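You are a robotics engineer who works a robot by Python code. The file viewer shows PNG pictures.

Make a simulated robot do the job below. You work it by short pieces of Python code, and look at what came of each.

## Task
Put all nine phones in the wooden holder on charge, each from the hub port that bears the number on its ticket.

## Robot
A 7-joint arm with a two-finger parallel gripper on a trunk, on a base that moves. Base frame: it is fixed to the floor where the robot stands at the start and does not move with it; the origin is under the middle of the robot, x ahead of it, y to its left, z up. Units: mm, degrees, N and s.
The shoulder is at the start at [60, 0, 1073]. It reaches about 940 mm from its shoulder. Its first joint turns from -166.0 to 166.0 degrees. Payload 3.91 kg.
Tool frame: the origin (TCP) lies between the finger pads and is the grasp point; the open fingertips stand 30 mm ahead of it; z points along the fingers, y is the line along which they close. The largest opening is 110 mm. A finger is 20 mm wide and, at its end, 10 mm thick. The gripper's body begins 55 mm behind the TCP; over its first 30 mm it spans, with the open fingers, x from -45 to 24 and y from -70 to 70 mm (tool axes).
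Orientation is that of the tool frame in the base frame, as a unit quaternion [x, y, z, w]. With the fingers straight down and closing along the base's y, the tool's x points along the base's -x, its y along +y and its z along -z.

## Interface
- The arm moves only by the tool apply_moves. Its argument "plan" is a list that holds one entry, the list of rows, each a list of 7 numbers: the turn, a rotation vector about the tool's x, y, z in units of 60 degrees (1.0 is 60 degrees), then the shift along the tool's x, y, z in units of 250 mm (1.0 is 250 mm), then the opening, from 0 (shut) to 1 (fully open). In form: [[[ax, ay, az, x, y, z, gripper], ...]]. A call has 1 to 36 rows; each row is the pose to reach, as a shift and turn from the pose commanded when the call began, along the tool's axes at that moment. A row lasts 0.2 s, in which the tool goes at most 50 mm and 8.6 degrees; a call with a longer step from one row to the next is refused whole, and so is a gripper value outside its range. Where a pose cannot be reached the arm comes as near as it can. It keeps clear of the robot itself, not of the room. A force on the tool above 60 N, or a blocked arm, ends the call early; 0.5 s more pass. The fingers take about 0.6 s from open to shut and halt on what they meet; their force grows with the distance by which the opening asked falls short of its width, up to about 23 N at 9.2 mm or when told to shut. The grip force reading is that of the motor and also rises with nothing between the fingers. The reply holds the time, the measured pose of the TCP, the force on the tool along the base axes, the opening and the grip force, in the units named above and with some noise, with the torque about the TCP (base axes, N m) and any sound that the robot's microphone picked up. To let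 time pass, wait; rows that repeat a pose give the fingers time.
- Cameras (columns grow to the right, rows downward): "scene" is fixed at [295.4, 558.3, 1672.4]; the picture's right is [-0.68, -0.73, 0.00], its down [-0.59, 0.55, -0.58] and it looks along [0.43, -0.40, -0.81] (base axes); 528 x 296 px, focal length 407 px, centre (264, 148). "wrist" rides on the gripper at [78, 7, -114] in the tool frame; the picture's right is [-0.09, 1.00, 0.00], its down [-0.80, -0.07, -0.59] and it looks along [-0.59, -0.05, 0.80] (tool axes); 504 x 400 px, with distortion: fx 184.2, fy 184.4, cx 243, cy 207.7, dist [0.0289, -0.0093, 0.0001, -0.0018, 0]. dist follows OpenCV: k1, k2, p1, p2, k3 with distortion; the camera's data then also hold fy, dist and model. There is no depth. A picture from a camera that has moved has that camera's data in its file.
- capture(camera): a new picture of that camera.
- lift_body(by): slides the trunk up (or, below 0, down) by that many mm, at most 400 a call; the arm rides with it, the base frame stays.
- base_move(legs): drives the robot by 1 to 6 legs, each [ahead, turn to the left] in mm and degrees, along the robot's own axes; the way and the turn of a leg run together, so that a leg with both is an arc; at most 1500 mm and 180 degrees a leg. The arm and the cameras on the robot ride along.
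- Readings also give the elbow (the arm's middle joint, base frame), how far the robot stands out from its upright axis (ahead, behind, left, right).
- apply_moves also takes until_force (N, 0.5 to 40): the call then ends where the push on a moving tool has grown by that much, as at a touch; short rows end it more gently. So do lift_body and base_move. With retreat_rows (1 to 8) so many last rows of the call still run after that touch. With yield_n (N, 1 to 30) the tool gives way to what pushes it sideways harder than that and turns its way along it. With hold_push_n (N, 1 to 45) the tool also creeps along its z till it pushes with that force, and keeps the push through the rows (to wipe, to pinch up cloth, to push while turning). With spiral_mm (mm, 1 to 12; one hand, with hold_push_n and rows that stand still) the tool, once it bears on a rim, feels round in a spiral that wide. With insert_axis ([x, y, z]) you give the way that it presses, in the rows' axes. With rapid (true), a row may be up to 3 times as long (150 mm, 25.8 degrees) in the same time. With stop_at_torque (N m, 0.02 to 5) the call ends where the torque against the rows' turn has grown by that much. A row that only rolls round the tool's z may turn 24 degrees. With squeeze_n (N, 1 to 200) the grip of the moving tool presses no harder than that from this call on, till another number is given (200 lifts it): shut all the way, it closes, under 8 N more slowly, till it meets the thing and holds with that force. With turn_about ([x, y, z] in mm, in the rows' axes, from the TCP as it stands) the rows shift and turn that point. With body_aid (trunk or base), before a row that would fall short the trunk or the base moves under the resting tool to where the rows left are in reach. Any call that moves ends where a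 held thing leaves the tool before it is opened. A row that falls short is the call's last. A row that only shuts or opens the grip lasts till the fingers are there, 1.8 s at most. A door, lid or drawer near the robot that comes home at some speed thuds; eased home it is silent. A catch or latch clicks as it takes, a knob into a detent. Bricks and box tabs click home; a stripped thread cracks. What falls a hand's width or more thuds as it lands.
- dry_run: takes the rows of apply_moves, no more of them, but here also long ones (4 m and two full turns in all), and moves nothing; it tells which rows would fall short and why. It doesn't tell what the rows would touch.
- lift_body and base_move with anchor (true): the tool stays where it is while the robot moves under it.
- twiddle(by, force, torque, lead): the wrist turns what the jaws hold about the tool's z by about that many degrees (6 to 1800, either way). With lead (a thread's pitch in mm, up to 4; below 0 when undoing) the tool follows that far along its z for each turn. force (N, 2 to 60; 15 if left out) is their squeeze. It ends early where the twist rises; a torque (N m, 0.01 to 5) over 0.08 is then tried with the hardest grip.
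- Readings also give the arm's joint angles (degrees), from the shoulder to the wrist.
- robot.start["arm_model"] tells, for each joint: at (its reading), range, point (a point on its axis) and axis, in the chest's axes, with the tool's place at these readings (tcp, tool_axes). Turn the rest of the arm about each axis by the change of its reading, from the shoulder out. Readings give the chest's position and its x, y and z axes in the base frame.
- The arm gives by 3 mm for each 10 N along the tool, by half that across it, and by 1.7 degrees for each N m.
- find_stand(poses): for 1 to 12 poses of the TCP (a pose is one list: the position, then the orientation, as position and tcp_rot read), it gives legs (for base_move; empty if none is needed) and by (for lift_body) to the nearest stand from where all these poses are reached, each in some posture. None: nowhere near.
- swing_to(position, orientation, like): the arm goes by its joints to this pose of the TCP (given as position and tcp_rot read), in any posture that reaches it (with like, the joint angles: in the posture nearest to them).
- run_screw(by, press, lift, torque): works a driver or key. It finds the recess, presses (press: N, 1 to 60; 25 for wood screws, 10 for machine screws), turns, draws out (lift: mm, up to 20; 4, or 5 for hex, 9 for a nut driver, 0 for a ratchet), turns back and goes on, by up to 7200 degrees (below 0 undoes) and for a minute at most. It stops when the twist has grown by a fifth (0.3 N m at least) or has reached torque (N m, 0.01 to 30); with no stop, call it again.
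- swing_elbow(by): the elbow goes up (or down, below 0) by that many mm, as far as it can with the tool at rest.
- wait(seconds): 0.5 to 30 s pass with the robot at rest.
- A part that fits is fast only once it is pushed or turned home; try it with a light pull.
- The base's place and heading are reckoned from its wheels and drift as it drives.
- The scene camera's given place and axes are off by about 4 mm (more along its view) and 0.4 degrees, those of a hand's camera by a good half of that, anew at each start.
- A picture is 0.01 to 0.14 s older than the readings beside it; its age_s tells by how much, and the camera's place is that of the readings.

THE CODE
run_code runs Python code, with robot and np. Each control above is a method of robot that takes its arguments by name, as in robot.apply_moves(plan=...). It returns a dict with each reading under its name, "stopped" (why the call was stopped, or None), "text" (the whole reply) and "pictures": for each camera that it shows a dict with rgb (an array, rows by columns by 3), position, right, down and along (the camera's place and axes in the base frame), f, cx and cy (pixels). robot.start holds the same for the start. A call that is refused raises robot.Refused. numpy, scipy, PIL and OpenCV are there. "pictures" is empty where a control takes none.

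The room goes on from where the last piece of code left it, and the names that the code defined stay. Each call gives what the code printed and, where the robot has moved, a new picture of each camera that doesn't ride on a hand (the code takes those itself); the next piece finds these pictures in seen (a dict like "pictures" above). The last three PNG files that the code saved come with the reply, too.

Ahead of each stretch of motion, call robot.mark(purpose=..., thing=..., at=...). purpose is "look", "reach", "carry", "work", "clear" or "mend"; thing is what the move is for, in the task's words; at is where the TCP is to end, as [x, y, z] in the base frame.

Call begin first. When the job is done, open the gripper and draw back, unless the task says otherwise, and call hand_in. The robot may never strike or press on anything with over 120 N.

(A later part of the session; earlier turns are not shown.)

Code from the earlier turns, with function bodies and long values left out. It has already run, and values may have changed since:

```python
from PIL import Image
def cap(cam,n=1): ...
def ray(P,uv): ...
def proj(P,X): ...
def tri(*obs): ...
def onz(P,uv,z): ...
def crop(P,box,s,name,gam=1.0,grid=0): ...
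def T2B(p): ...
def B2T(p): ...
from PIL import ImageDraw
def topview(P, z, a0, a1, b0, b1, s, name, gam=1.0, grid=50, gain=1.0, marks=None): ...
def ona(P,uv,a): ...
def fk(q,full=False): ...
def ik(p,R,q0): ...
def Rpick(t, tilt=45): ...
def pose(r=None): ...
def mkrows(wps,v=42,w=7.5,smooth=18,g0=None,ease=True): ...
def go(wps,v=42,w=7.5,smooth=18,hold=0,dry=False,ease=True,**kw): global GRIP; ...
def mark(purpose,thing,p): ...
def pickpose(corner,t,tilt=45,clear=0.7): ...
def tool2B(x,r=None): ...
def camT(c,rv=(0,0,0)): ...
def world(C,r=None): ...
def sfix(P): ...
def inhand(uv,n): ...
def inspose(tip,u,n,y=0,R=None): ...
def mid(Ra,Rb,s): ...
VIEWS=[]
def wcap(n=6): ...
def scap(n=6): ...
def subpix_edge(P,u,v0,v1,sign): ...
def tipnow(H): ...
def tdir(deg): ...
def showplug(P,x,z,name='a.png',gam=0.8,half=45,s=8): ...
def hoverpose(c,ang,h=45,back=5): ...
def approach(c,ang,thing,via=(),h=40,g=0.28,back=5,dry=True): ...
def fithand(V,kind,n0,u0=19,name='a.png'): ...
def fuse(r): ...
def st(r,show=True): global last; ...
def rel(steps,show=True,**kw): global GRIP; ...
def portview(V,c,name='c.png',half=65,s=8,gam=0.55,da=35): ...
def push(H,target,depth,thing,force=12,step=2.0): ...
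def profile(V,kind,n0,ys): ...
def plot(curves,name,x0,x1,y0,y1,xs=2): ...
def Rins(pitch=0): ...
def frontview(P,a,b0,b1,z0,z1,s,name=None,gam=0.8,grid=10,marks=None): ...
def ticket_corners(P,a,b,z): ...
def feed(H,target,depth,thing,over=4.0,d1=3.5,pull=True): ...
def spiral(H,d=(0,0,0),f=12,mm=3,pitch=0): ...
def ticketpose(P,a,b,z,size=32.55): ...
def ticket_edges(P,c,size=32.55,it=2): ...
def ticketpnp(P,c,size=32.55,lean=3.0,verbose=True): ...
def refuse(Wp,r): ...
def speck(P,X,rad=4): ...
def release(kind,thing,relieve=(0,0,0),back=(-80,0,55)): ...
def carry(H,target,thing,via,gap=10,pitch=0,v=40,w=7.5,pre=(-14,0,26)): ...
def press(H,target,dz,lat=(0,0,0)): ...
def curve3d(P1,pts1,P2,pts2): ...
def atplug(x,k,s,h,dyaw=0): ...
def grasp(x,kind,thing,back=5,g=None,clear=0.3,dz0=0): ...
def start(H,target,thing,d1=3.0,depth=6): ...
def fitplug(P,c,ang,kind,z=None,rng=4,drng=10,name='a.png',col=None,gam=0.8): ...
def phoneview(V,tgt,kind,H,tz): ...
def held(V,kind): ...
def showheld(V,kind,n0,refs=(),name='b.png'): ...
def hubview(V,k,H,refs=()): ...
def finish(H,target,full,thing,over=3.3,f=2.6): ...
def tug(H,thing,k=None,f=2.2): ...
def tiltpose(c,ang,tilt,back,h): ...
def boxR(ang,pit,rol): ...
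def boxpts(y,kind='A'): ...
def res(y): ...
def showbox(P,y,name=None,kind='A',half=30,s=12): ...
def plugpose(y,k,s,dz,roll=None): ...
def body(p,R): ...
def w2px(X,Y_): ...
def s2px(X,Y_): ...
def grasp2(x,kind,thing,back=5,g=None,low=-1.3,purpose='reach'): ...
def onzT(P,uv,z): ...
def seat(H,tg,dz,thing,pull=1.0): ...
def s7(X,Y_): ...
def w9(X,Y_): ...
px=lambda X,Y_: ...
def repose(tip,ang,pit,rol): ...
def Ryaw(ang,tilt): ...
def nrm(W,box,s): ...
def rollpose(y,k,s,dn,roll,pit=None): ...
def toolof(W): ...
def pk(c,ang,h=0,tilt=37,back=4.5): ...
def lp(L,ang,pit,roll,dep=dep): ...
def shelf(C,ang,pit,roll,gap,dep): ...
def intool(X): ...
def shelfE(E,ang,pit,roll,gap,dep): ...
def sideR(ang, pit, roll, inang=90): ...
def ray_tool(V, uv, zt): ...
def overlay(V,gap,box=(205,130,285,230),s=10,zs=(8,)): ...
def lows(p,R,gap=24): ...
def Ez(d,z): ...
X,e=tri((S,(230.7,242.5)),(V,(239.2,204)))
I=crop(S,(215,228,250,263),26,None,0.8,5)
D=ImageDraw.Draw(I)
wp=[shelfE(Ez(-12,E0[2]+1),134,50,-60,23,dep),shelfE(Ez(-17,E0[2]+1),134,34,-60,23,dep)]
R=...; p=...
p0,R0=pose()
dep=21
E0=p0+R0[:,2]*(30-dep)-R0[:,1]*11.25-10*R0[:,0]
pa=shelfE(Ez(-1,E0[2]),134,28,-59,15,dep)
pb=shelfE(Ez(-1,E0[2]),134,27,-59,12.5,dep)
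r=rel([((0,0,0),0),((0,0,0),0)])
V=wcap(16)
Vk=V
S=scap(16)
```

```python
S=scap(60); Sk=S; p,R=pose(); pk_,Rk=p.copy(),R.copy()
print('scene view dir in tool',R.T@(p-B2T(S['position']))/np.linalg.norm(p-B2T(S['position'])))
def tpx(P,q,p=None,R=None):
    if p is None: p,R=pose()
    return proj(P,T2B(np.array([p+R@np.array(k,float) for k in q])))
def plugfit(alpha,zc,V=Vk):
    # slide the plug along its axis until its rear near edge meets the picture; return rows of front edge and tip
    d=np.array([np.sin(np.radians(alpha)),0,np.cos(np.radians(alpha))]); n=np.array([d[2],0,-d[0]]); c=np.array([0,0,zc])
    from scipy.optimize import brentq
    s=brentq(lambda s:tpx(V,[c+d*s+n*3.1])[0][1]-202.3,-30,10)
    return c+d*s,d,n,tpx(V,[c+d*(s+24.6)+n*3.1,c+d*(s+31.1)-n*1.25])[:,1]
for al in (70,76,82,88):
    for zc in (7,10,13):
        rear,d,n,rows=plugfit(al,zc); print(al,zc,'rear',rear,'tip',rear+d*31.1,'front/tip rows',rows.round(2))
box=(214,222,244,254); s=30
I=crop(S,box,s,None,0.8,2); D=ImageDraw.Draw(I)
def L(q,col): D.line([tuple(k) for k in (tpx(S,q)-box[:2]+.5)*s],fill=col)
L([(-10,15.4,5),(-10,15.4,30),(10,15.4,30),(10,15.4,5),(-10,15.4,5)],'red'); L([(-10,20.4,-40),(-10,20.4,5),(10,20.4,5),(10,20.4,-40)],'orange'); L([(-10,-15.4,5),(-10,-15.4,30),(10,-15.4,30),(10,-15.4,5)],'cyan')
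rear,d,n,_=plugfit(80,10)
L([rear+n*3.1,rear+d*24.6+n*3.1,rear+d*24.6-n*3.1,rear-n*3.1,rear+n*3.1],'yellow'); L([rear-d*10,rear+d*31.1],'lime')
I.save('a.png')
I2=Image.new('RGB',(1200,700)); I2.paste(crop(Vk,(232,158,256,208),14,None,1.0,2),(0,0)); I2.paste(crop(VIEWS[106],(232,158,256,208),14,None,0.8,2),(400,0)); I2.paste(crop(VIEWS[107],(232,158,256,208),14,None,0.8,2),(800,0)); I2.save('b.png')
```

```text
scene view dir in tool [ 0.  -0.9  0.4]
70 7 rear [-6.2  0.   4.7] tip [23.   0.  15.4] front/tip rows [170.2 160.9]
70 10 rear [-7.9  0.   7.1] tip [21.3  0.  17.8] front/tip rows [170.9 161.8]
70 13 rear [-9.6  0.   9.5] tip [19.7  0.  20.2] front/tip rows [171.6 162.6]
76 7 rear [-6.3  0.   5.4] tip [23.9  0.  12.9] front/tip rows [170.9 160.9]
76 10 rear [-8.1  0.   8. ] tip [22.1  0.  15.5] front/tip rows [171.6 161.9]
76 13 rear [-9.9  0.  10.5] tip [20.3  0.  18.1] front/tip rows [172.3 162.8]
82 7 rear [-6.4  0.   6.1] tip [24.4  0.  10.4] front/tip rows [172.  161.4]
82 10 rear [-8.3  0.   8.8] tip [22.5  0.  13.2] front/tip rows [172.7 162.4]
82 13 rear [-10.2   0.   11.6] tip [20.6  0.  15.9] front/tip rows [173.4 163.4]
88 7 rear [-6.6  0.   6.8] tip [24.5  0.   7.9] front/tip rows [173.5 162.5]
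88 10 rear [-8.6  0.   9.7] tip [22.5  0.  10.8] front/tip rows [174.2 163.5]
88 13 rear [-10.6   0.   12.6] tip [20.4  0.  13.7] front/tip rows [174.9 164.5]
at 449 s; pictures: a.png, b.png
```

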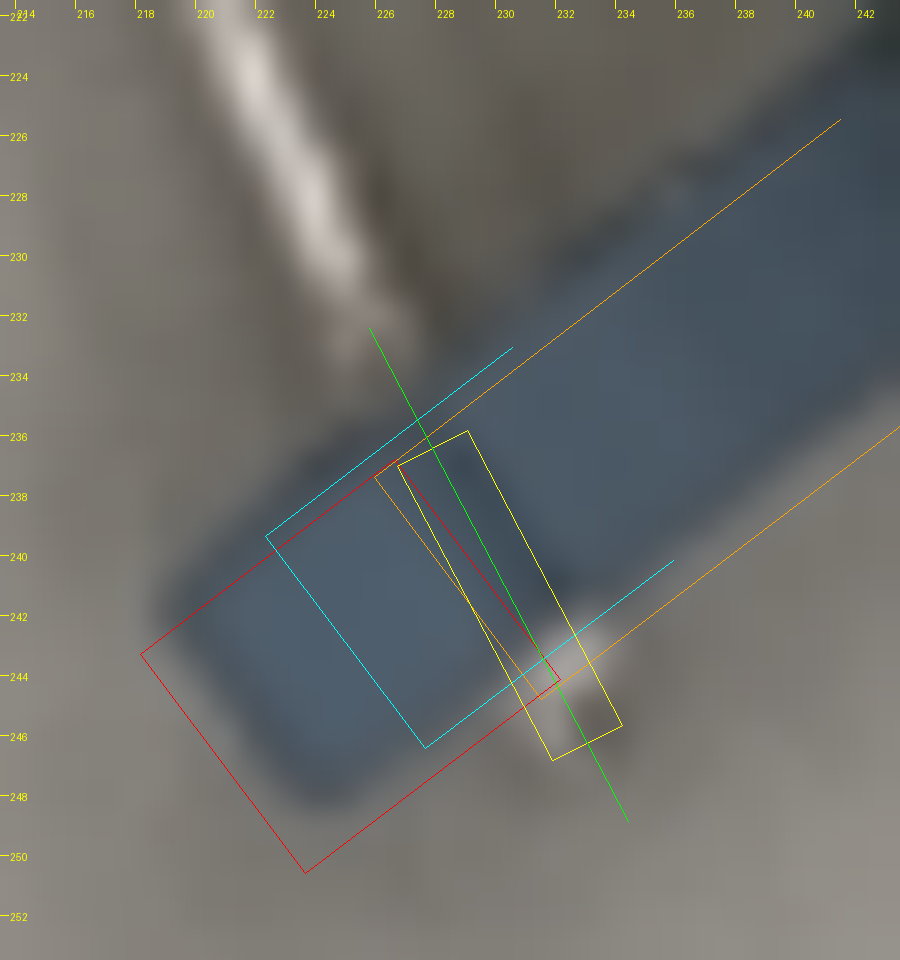

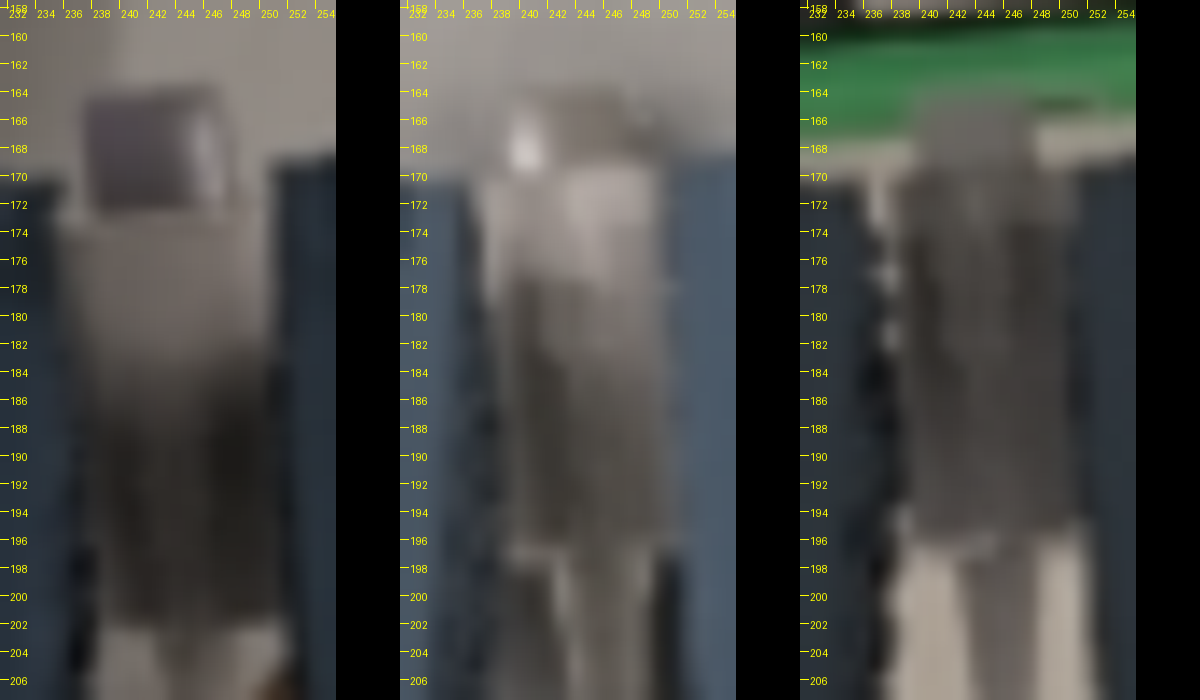

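```python
def Hof(x,z,y=0): return ((x+z)/np.sqrt(2),y,(x-z)/np.sqrt(2))
H=Hof(20.7,16.0); pit=-37; R1=Rins(pit); print(H,R1@[np.sin(np.radians(82)),0,np.cos(np.radians(82))])
tg=np.array([971.0,-353,930.3]); pI,_=inspose(tg+[0,0,10],H[0],H[2],H[1],R=R1); print(pI,pI+R1@[78,7,-114])
p0,R0=pose(); Rm=Rins(-8)
wp=[(p0+[14,-14,55],mid(R0,Rm,0.08),0),((775,-55,955),mid(R0,Rm,0.45),0),((805,-170,1020),mid(R0,Rm,0.85),0),((845,-290,1020),Rm,0),((905,-350,992),Rins(-30),0)]
for p,R,_ in wp: print(np.round(p),lows(np.array(p,float),R,11),'dist hook %.0f'%np.linalg.norm(np.array(p)-[885,-180,865]))
r=go(wp,dry=True,v=36)
r=go(wp+[(pI+[-12,0,14],R1,0),(pI,R1,0),(pI-[0,0,18],R1,0)],dry=True,v=36)
```

```text
(np.float64(25.950818869546293), 0, np.float64(3.3234018715767726)) [-0.  0. -1.]
[ 958. -353.  963.] [ 834.3 -346.   901.7]
[728.  -0. 876.] low body 854 finger 845 cam 909 dist hook 239
[775 -55 955] low body 948 finger 923 cam 980 dist hook 189
[ 805 -170 1020] low body 1028 finger 992 cam 1032 dist hook 175
[ 845 -290 1020] low body 1034 finger 994 cam 1026 dist hook 194
[ 905 -350  992] low body 983 finger 975 cam 946 dist hook 213
17 every row is in reach
19 every row is in reach
at 449 s; pictures: scene
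```

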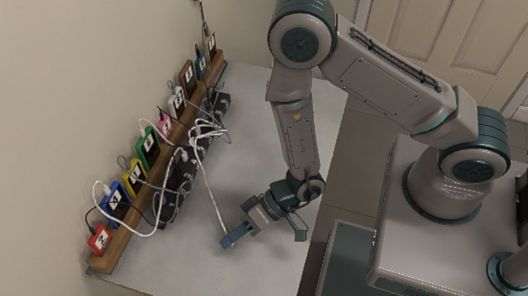

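```python
mark('carry','small plug to brown phone 5',pI); r=go(wp,v=36,hold=1); print(r['stopped'])
V=wcap(8); Vm=V; S=scap(12)
Image.fromarray(np.clip(V['rgb'],0,255).astype('uint8')).resize((1260,1000),Image.LANCZOS).save('b.png')
crop(S,(130,20,290,200),6,'a.png',0.8,10)
```

```text
t 453.0 P [ 903.3 -351.2  989.4] F [-1.2  0.3 -0.2] mF None w 10.8 q [  -1   42  -28  119  151   62 -152]
None
at 453 s; pictures: scene, b.png, a.png
```

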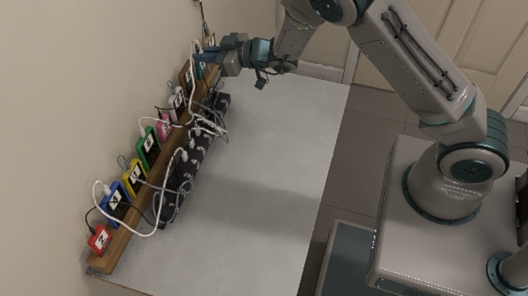

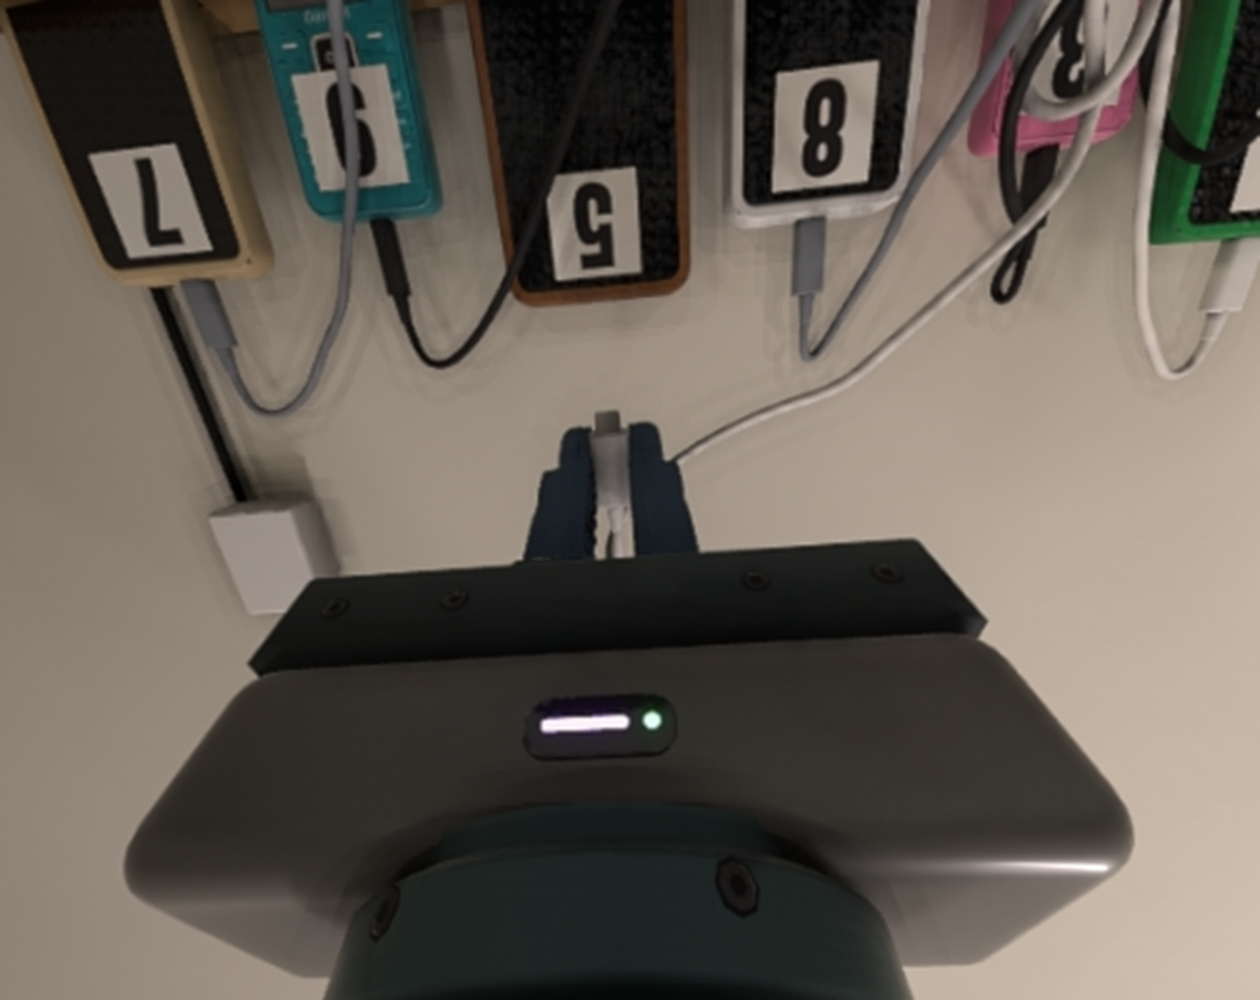

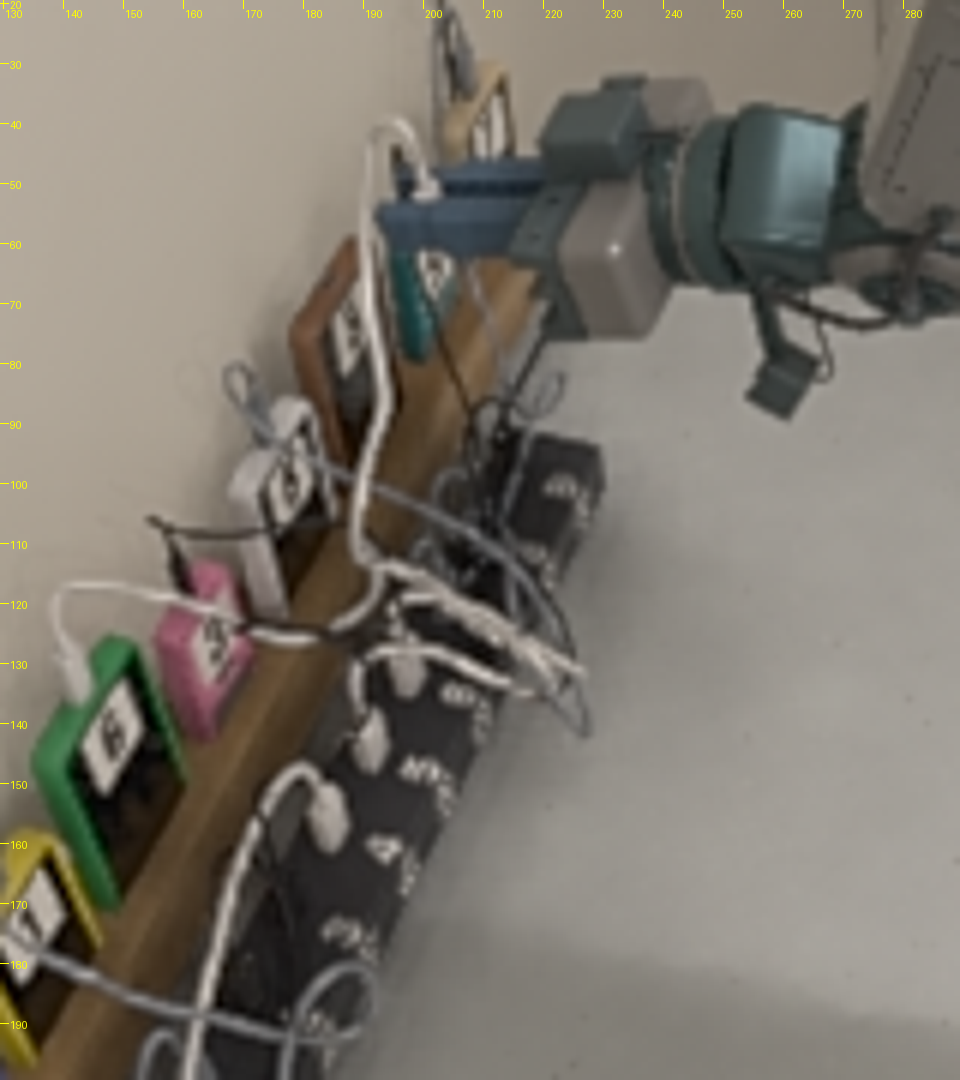

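```python
tk0=ticketpnp(Vm,[968,-353,905],lean=0.5)
tg=np.array([971.0,tk0[1] if abs(tk0[1]+353)<4 else -353,930.3])
V=carry(H,tg,'small plug to brown phone 5',[],gap=8,pitch=pit,pre=(-12,0,12),v=26); Vn=V
tk=ticketpnp(V,[968,tg[1],905],lean=0.5)
crop(V,(195,100,295,215),8,'a.png',0.7,10)
S=scap(24); crop(S,(160,45,215,95),18,'b.png',0.8,5)
```

```text
ticket [ 968.1 -352.1  907.     0.1   -0.5    0.1] n 76 rms 0.06
4 every row is in reach
t 454.2 P [ 959.4 -351.8  961.1] F [-0.4 -0.1  0.3] mF None w 10.8 q [   0   52  -25  108  159   67 -153]
tip [ 972.4 -351.7  938.3]
ticket [ 968.  -353.1  907.5   -0.1   -0.1   -0. ] n 70 rms 0.06
at 454 s; pictures: scene, a.png, b.png
```

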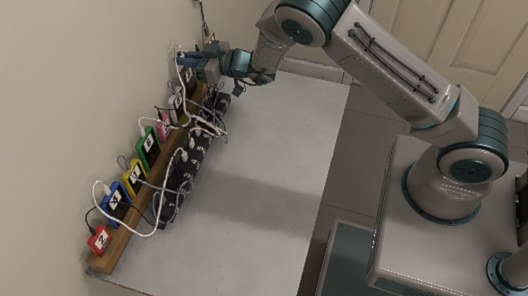

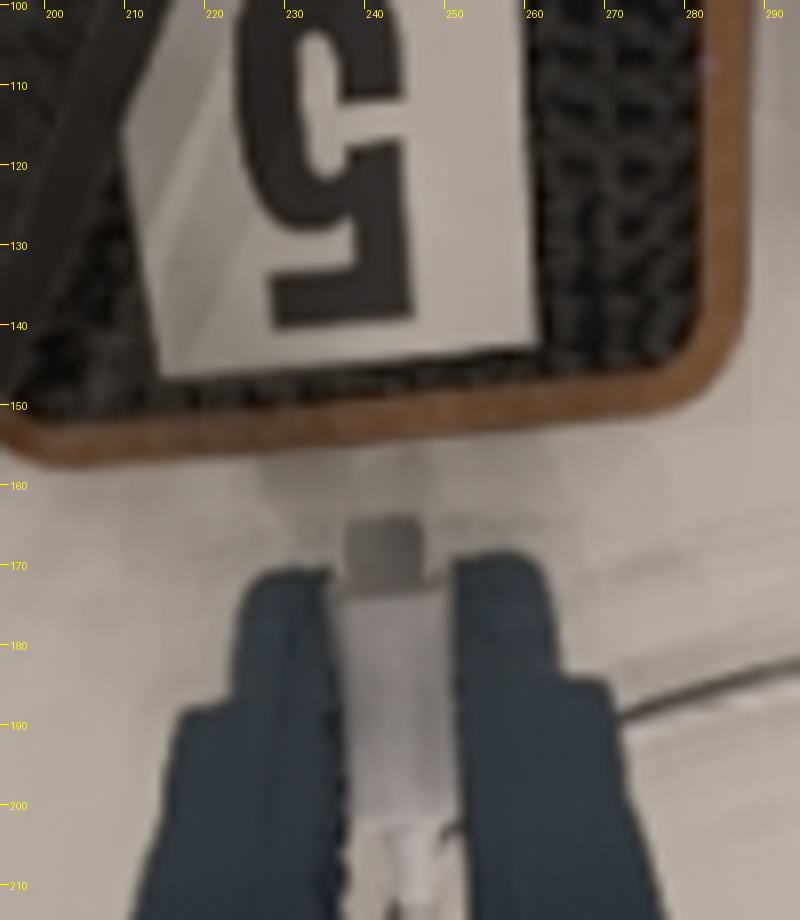

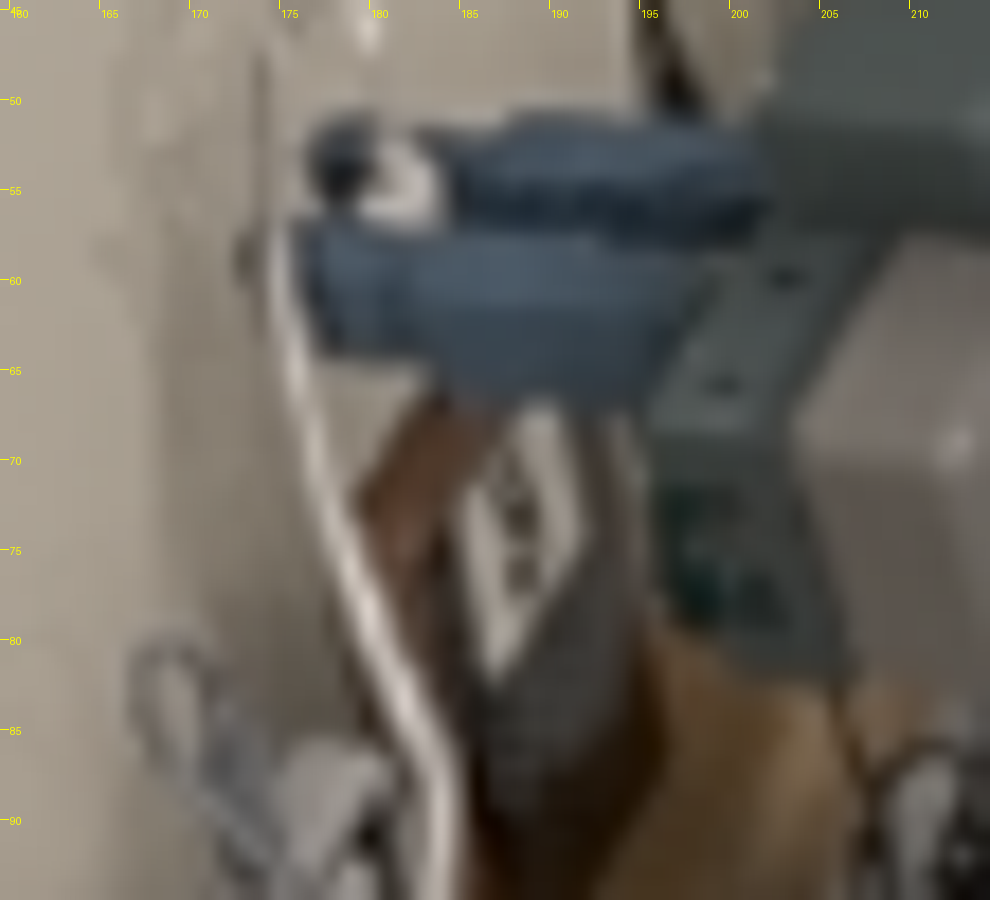

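```python
p,R=pose(); q=ray_tool(Vn,(242.5,164.0),17.2); print('tip far edge in tool',q, ray_tool(Vn,(244.8,202.2),9))
H=Hof(20.7,16.0,q[1])
tg=np.array([970.9,tk[1],tk[2]+25.7]); mark('work','small plug into brown phone 5',pose()[0]+[-1.5,-1.3,-11])
d=tg+[0,0,2.5]-tipnow(H); rel([(d,0),(d,0)]); print(tipnow(H))
dep=start(H,tg,'small plug into brown phone 5',d1=2.6)
V=wcap(10); Vo=V; crop(V,(215,135,275,205),12,'a.png',0.7,5); tk2=ticketpnp(V,[968,tg[1],907],lean=0.5)
```

```text
tip far edge in tool [19.8  0.3 17.2] [-10.   -0.5   9. ]
t 454.7 P [ 958.6 -352.6  957.9] F [ 0.5 -0.5 -1.4] mF None w 10.8 q [   0   52  -25  108  159   67 -153]
[ 971.5 -352.2  935.2]
t 455.6 P [ 957.9 -353.9  954.2] F [0.2 0.2 0.4] mF [-0.3  0.3 -0.7] w 10.8 q [   1   53  -25  108  159   68 -153]
start: tip [ 970.8 -353.5  931.5] depth 1.8
ticket [ 967.7 -352.5  907.3    0.1   -0.1   -0.1] n 70 rms 0.05
at 456 s; pictures: scene, a.png
```

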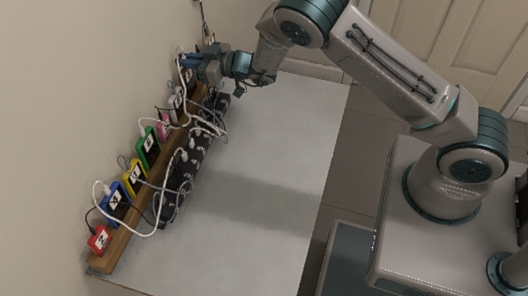

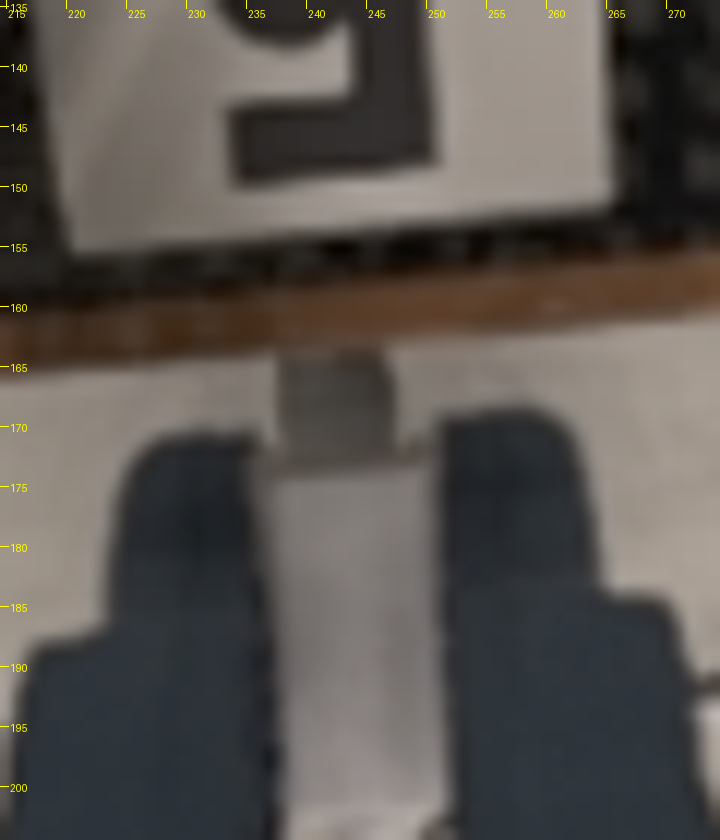

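```python
def onA(V,uv,a):
    p1=onzT(V,uv,960); p2=onzT(V,uv,1000); return p1+(p2-p1)*(a-p1[0])/(p2[0]-p1[0])
print('top edge',onA(Vo,(242.5,163.4),968),'ticket top',onA(Vo,(242.5,153.6),967.8),'tip ray at socket',onA(Vo,(242.5,164.0),972.1))
zt=onA(Vo,(242.5,163.4),968.5)[2]
for i in (139,143,158): print(i,end=' '); ticketpnp(VIEWS[i],[968,-353,906],lean=0.5) if i!=158 else print()
r=rel([((0,0.4,-2.0),0),((0,0.6,-4.0),0),((0,0.6,-4.0),0),((0,0.6,-4.0),0)]); print(tipnow(H))
V=wcap(10); Vo2=V; crop(V,(215,135,275,205),12,'a.png',0.7,5); tk2=ticketpnp(V,[968,tg[1],907],lean=0.5)
```

```text
top edge [ 968.  -353.3  930.6] ticket top [ 967.8 -352.6  923.5] tip ray at socket [ 972.1 -353.5  932.2]
139 ticket [ 966.2 -351.9  905.5    0.3   -0.2    0.6] n 76 rms 0.08
143 ticket [ 967.6 -352.4  904.8   -0.1   -0.7   -0.1] n 76 rms 0.06
158 
t 456.5 P [ 958.1 -354.3  951. ] F [-0.3 -0.4  6.3] mF [0.5 0.7 5.2] w 10.8 q [   1   53  -25  108  160   68 -153]
[ 971.2 -353.8  928.3]
ticket [ 968.1 -353.1  906.3    0.1   -0.2    0.1] n 70 rms 0.06
at 457 s; pictures: scene, a.png
```

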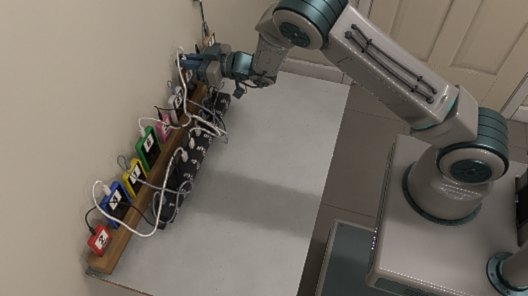

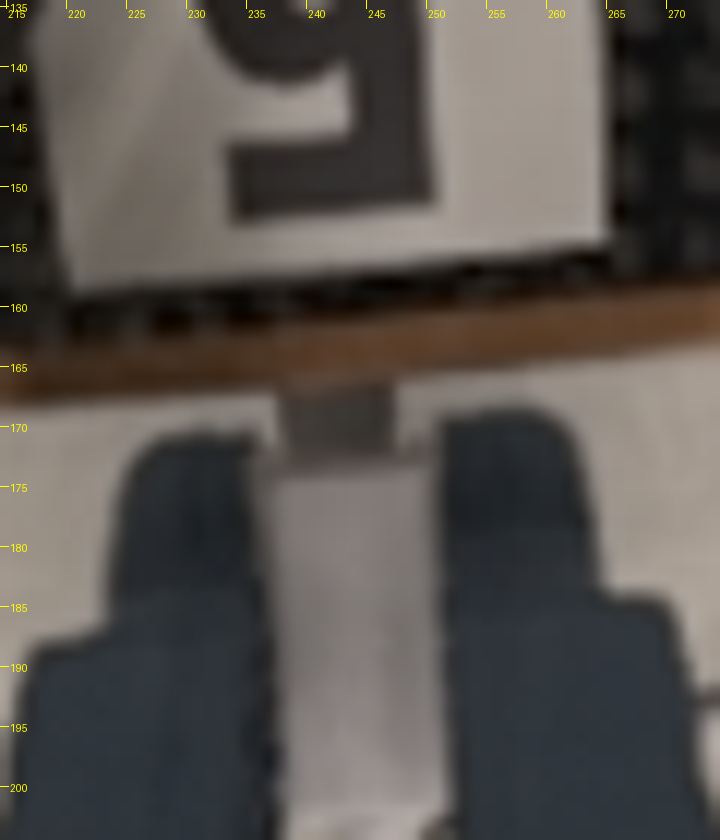

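```python
r=rel([((0.05,0.1,-1.2),0),((0.1,0.15,-2.2),0),((0.1,0.15,-2.2),0),((0.1,0.15,-2.2),0)]); print(tipnow(H))
V=wcap(10); Vo3=V
I=Image.new('RGB',(1440,840)); I.paste(crop(Vo2,(215,135,275,205),12,None,0.7,5),(0,0)); I.paste(crop(V,(215,135,275,205),12,None,0.7,5),(720,0)); I.save('a.png')
```

```text
t 457.4 P [ 957.8 -353.5  950. ] F [0.4 0.8 6.9] mF [0.3 1.2 7.1] w 10.8 q [   1   54  -25  108  160   68 -153]
[ 970.9 -353.1  927.3]
at 457 s; pictures: scene, a.png
```

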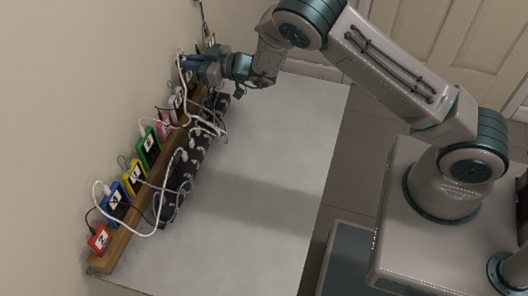

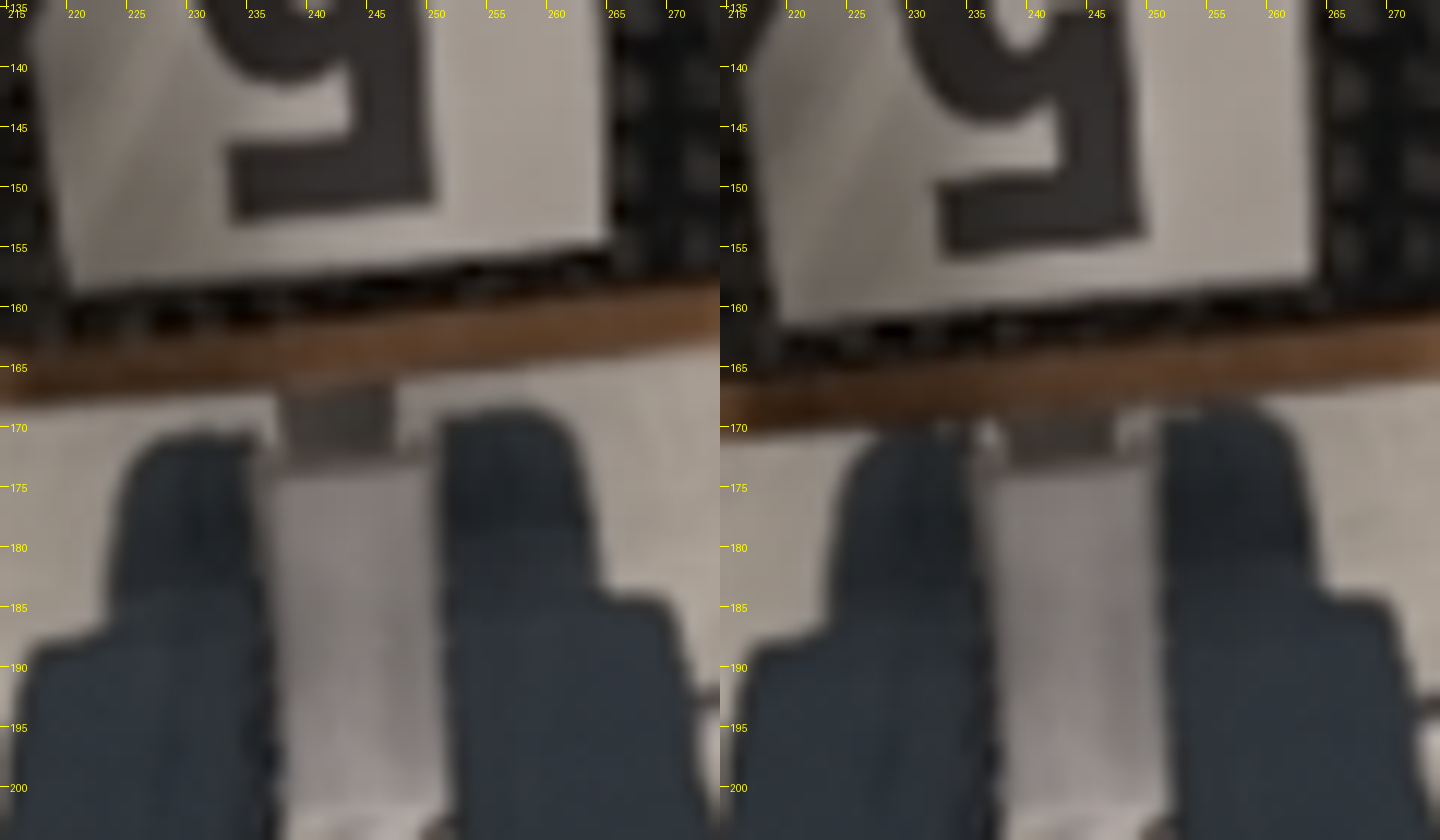

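```python
e=np.array([0.05,0.2,-4.4]); r=rel([(e*.5,0),(e,0),(e,0),(e,0)]); print(tipnow(H))
V=wcap(10); Vo4=V
I=Image.new('RGB',(1440,840)); I.paste(crop(Vo3,(215,135,275,205),12,None,0.7,5),(0,0)); I.paste(crop(V,(215,135,275,205),12,None,0.7,5),(720,0)); I.save('a.png')
```

```text
t 458.3 P [ 957.9 -353.1  945.3] F [0.3 0.9 7.7] mF [0.9 0.5 8.1] w 10.8 q [   1   54  -25  108  160   69 -154]
    ['heard: snap']
[ 971.  -352.7  922.6]
at 458 s; pictures: scene, a.png
```

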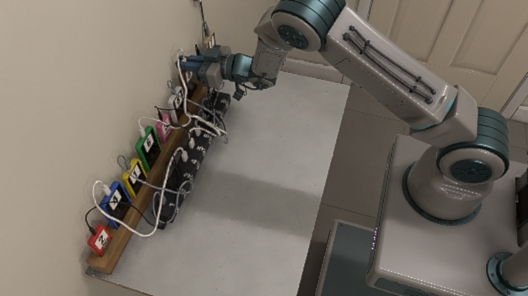

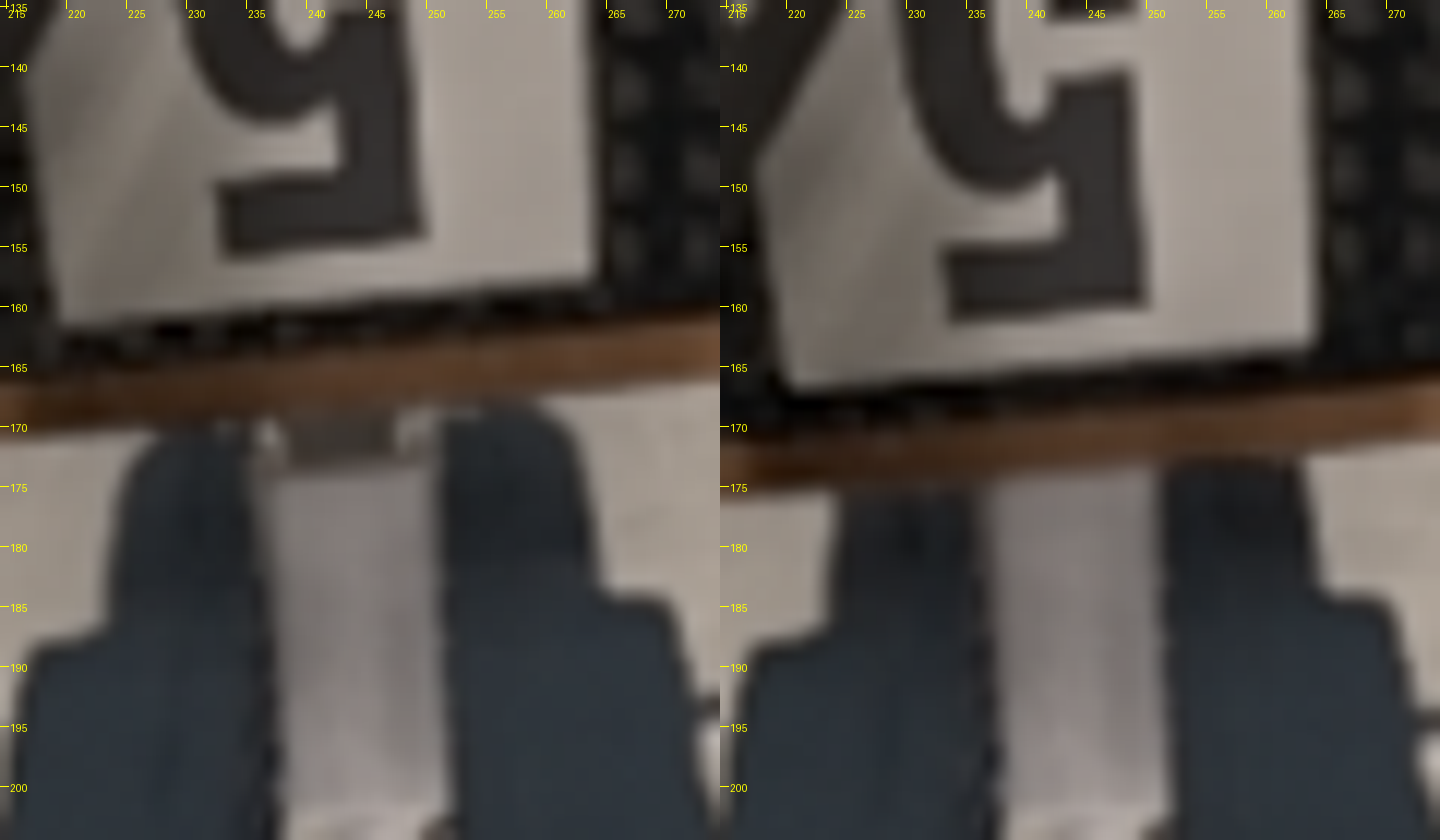

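```python
mark('work','light pull on small plug in brown phone 5',pose()[0]+[0,0,0.5])
e=np.array([0.15,0.1,2.7]); r=rel([(e*.6,0),(e,0),(e,0),(e,0)]); print(tipnow(H))
if B2T(r['mean force'])[2]>-0.9:
    e=np.array([0,0,(B2T(r['mean force'])[2]+1.6)/3.3]); r=rel([(e,0),(e,0),(e,0)])
V=wcap(10); Vo5=V
I=Image.new('RGB',(1440,840)); I.paste(crop(Vo4,(215,135,275,205),12,None,0.7,5),(0,0)); I.paste(crop(V,(215,135,275,205),12,None,0.7,5),(720,0)); I.save('a.png')
S=scap(16); crop(S,(140,30,270,160),7,'b.png',0.8,10)
Image.fromarray(np.clip(V['rgb'],0,255).astype('uint8')).resize((1260,1000),Image.LANCZOS).save('c.png')
```

```text
t 459.2 P [ 958.1 -352.7  946.1] F [0.9 1.4 2.7] mF [ 0.4 -0.1  3.3] w 10.8 q [   1   54  -25  108  160   68 -154]
[ 971.  -352.3  923.4]
t 459.9 P [ 958.  -353.2  946.1] F [-0.8  0.4 -1.9] mF [-0.3  0.2 -1.4] w 10.8 q [   1   54  -25  108  160   68 -153]
at 460 s; pictures: scene, a.png, b.png, c.png
```

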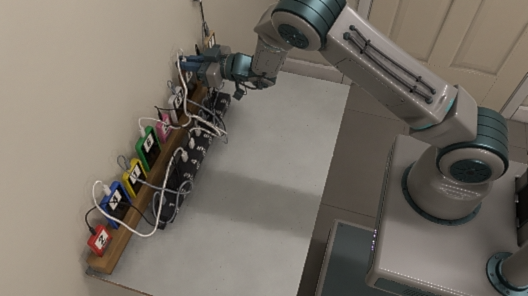

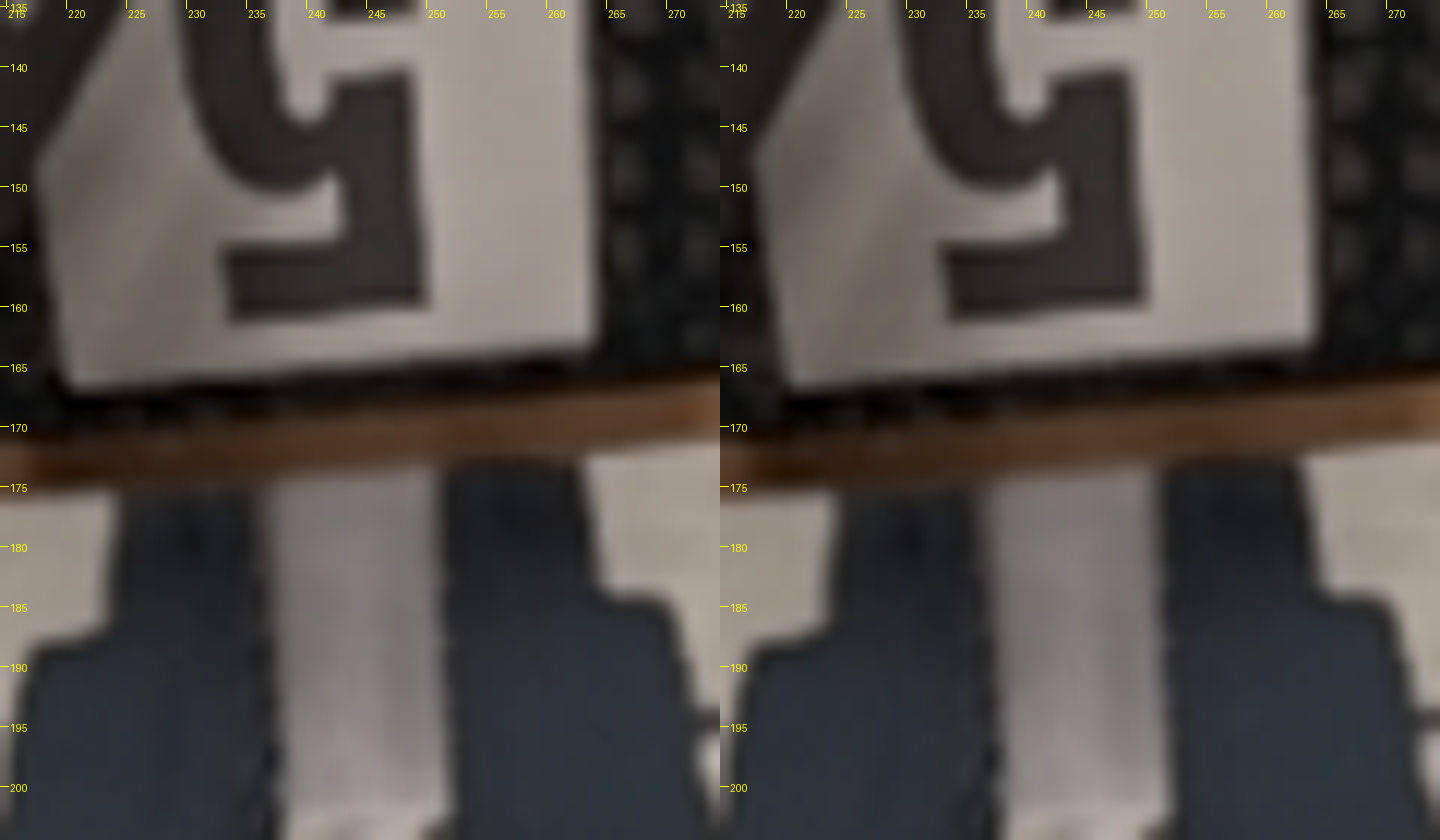

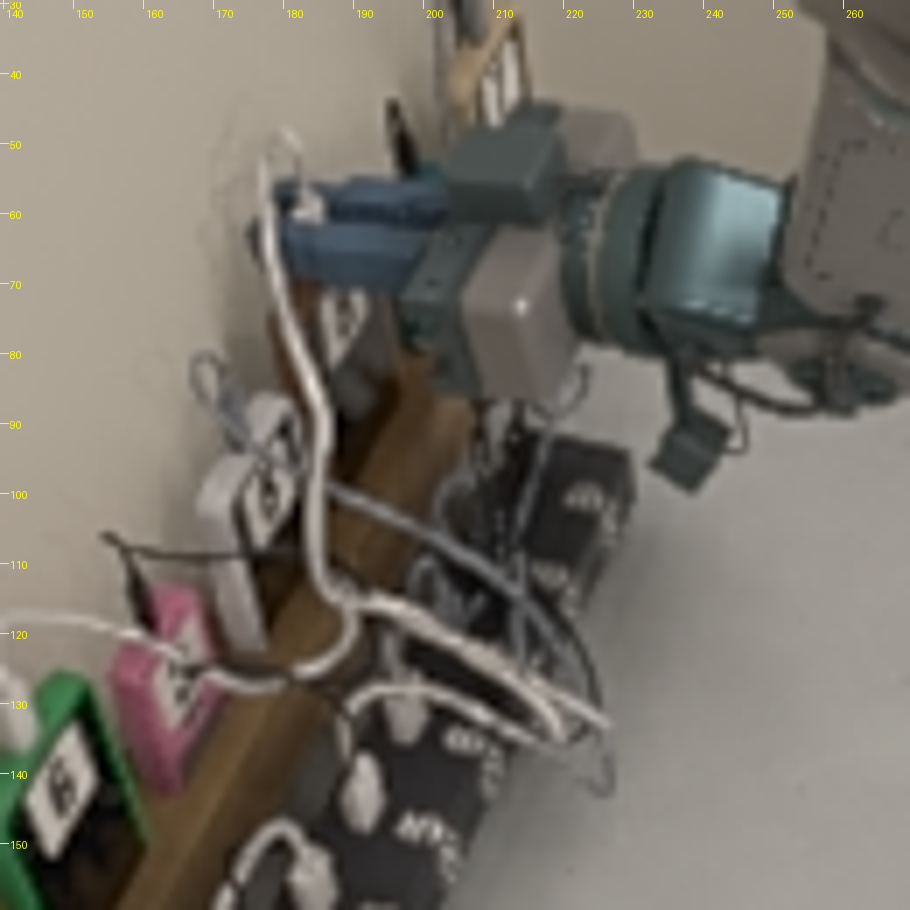

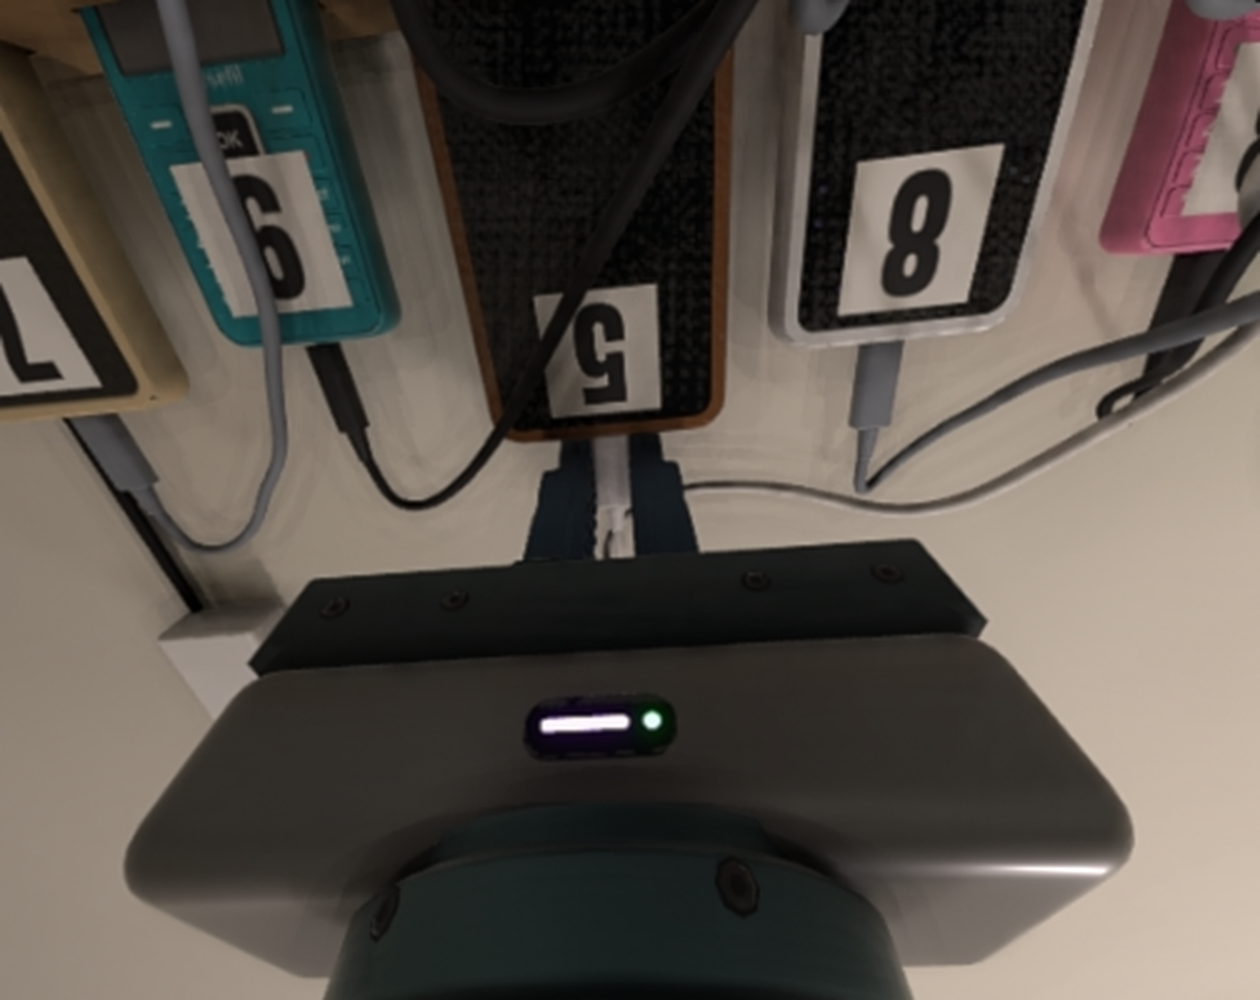

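```python
p0,R0=pose(); pe=np.array([810,-225,1000.]); mark('clear','brown phone 5',pe)
rel([((0,0,-0.3),0),((0,0,-0.3),19/110)],show=False)
p0,R0=pose(); g=0.2
wp=[(p0+[-42,0,7],R0,g),(p0+[-90,15,40],Rins(-20),0.35),(pe,Rins(8),0.6)]
r=go(wp,dry=True,v=34)
if 'every row' in r['text']: go(wp,v=34,hold=1)
V=wcap(16); Vz=V; S=scap(30); Sz=S
Image.fromarray(np.clip(255*(np.clip(V['rgb'],0,255)/255)**0.8,0,255).astype('uint8')).crop((0,0,504,260)).resize((1764,910),Image.LANCZOS).save('a.png')
crop(S,(70,15,270,285),4,'b.png',0.8,20)
```

```text
9 every row is in reach
t 463.2 P [ 809.6 -224.7  999.7] F [0.7 1.  0. ] mF None w 66.5 q [   4   17   -2  127  105    5 -110]
at 463 s; pictures: scene, a.png, b.png
```

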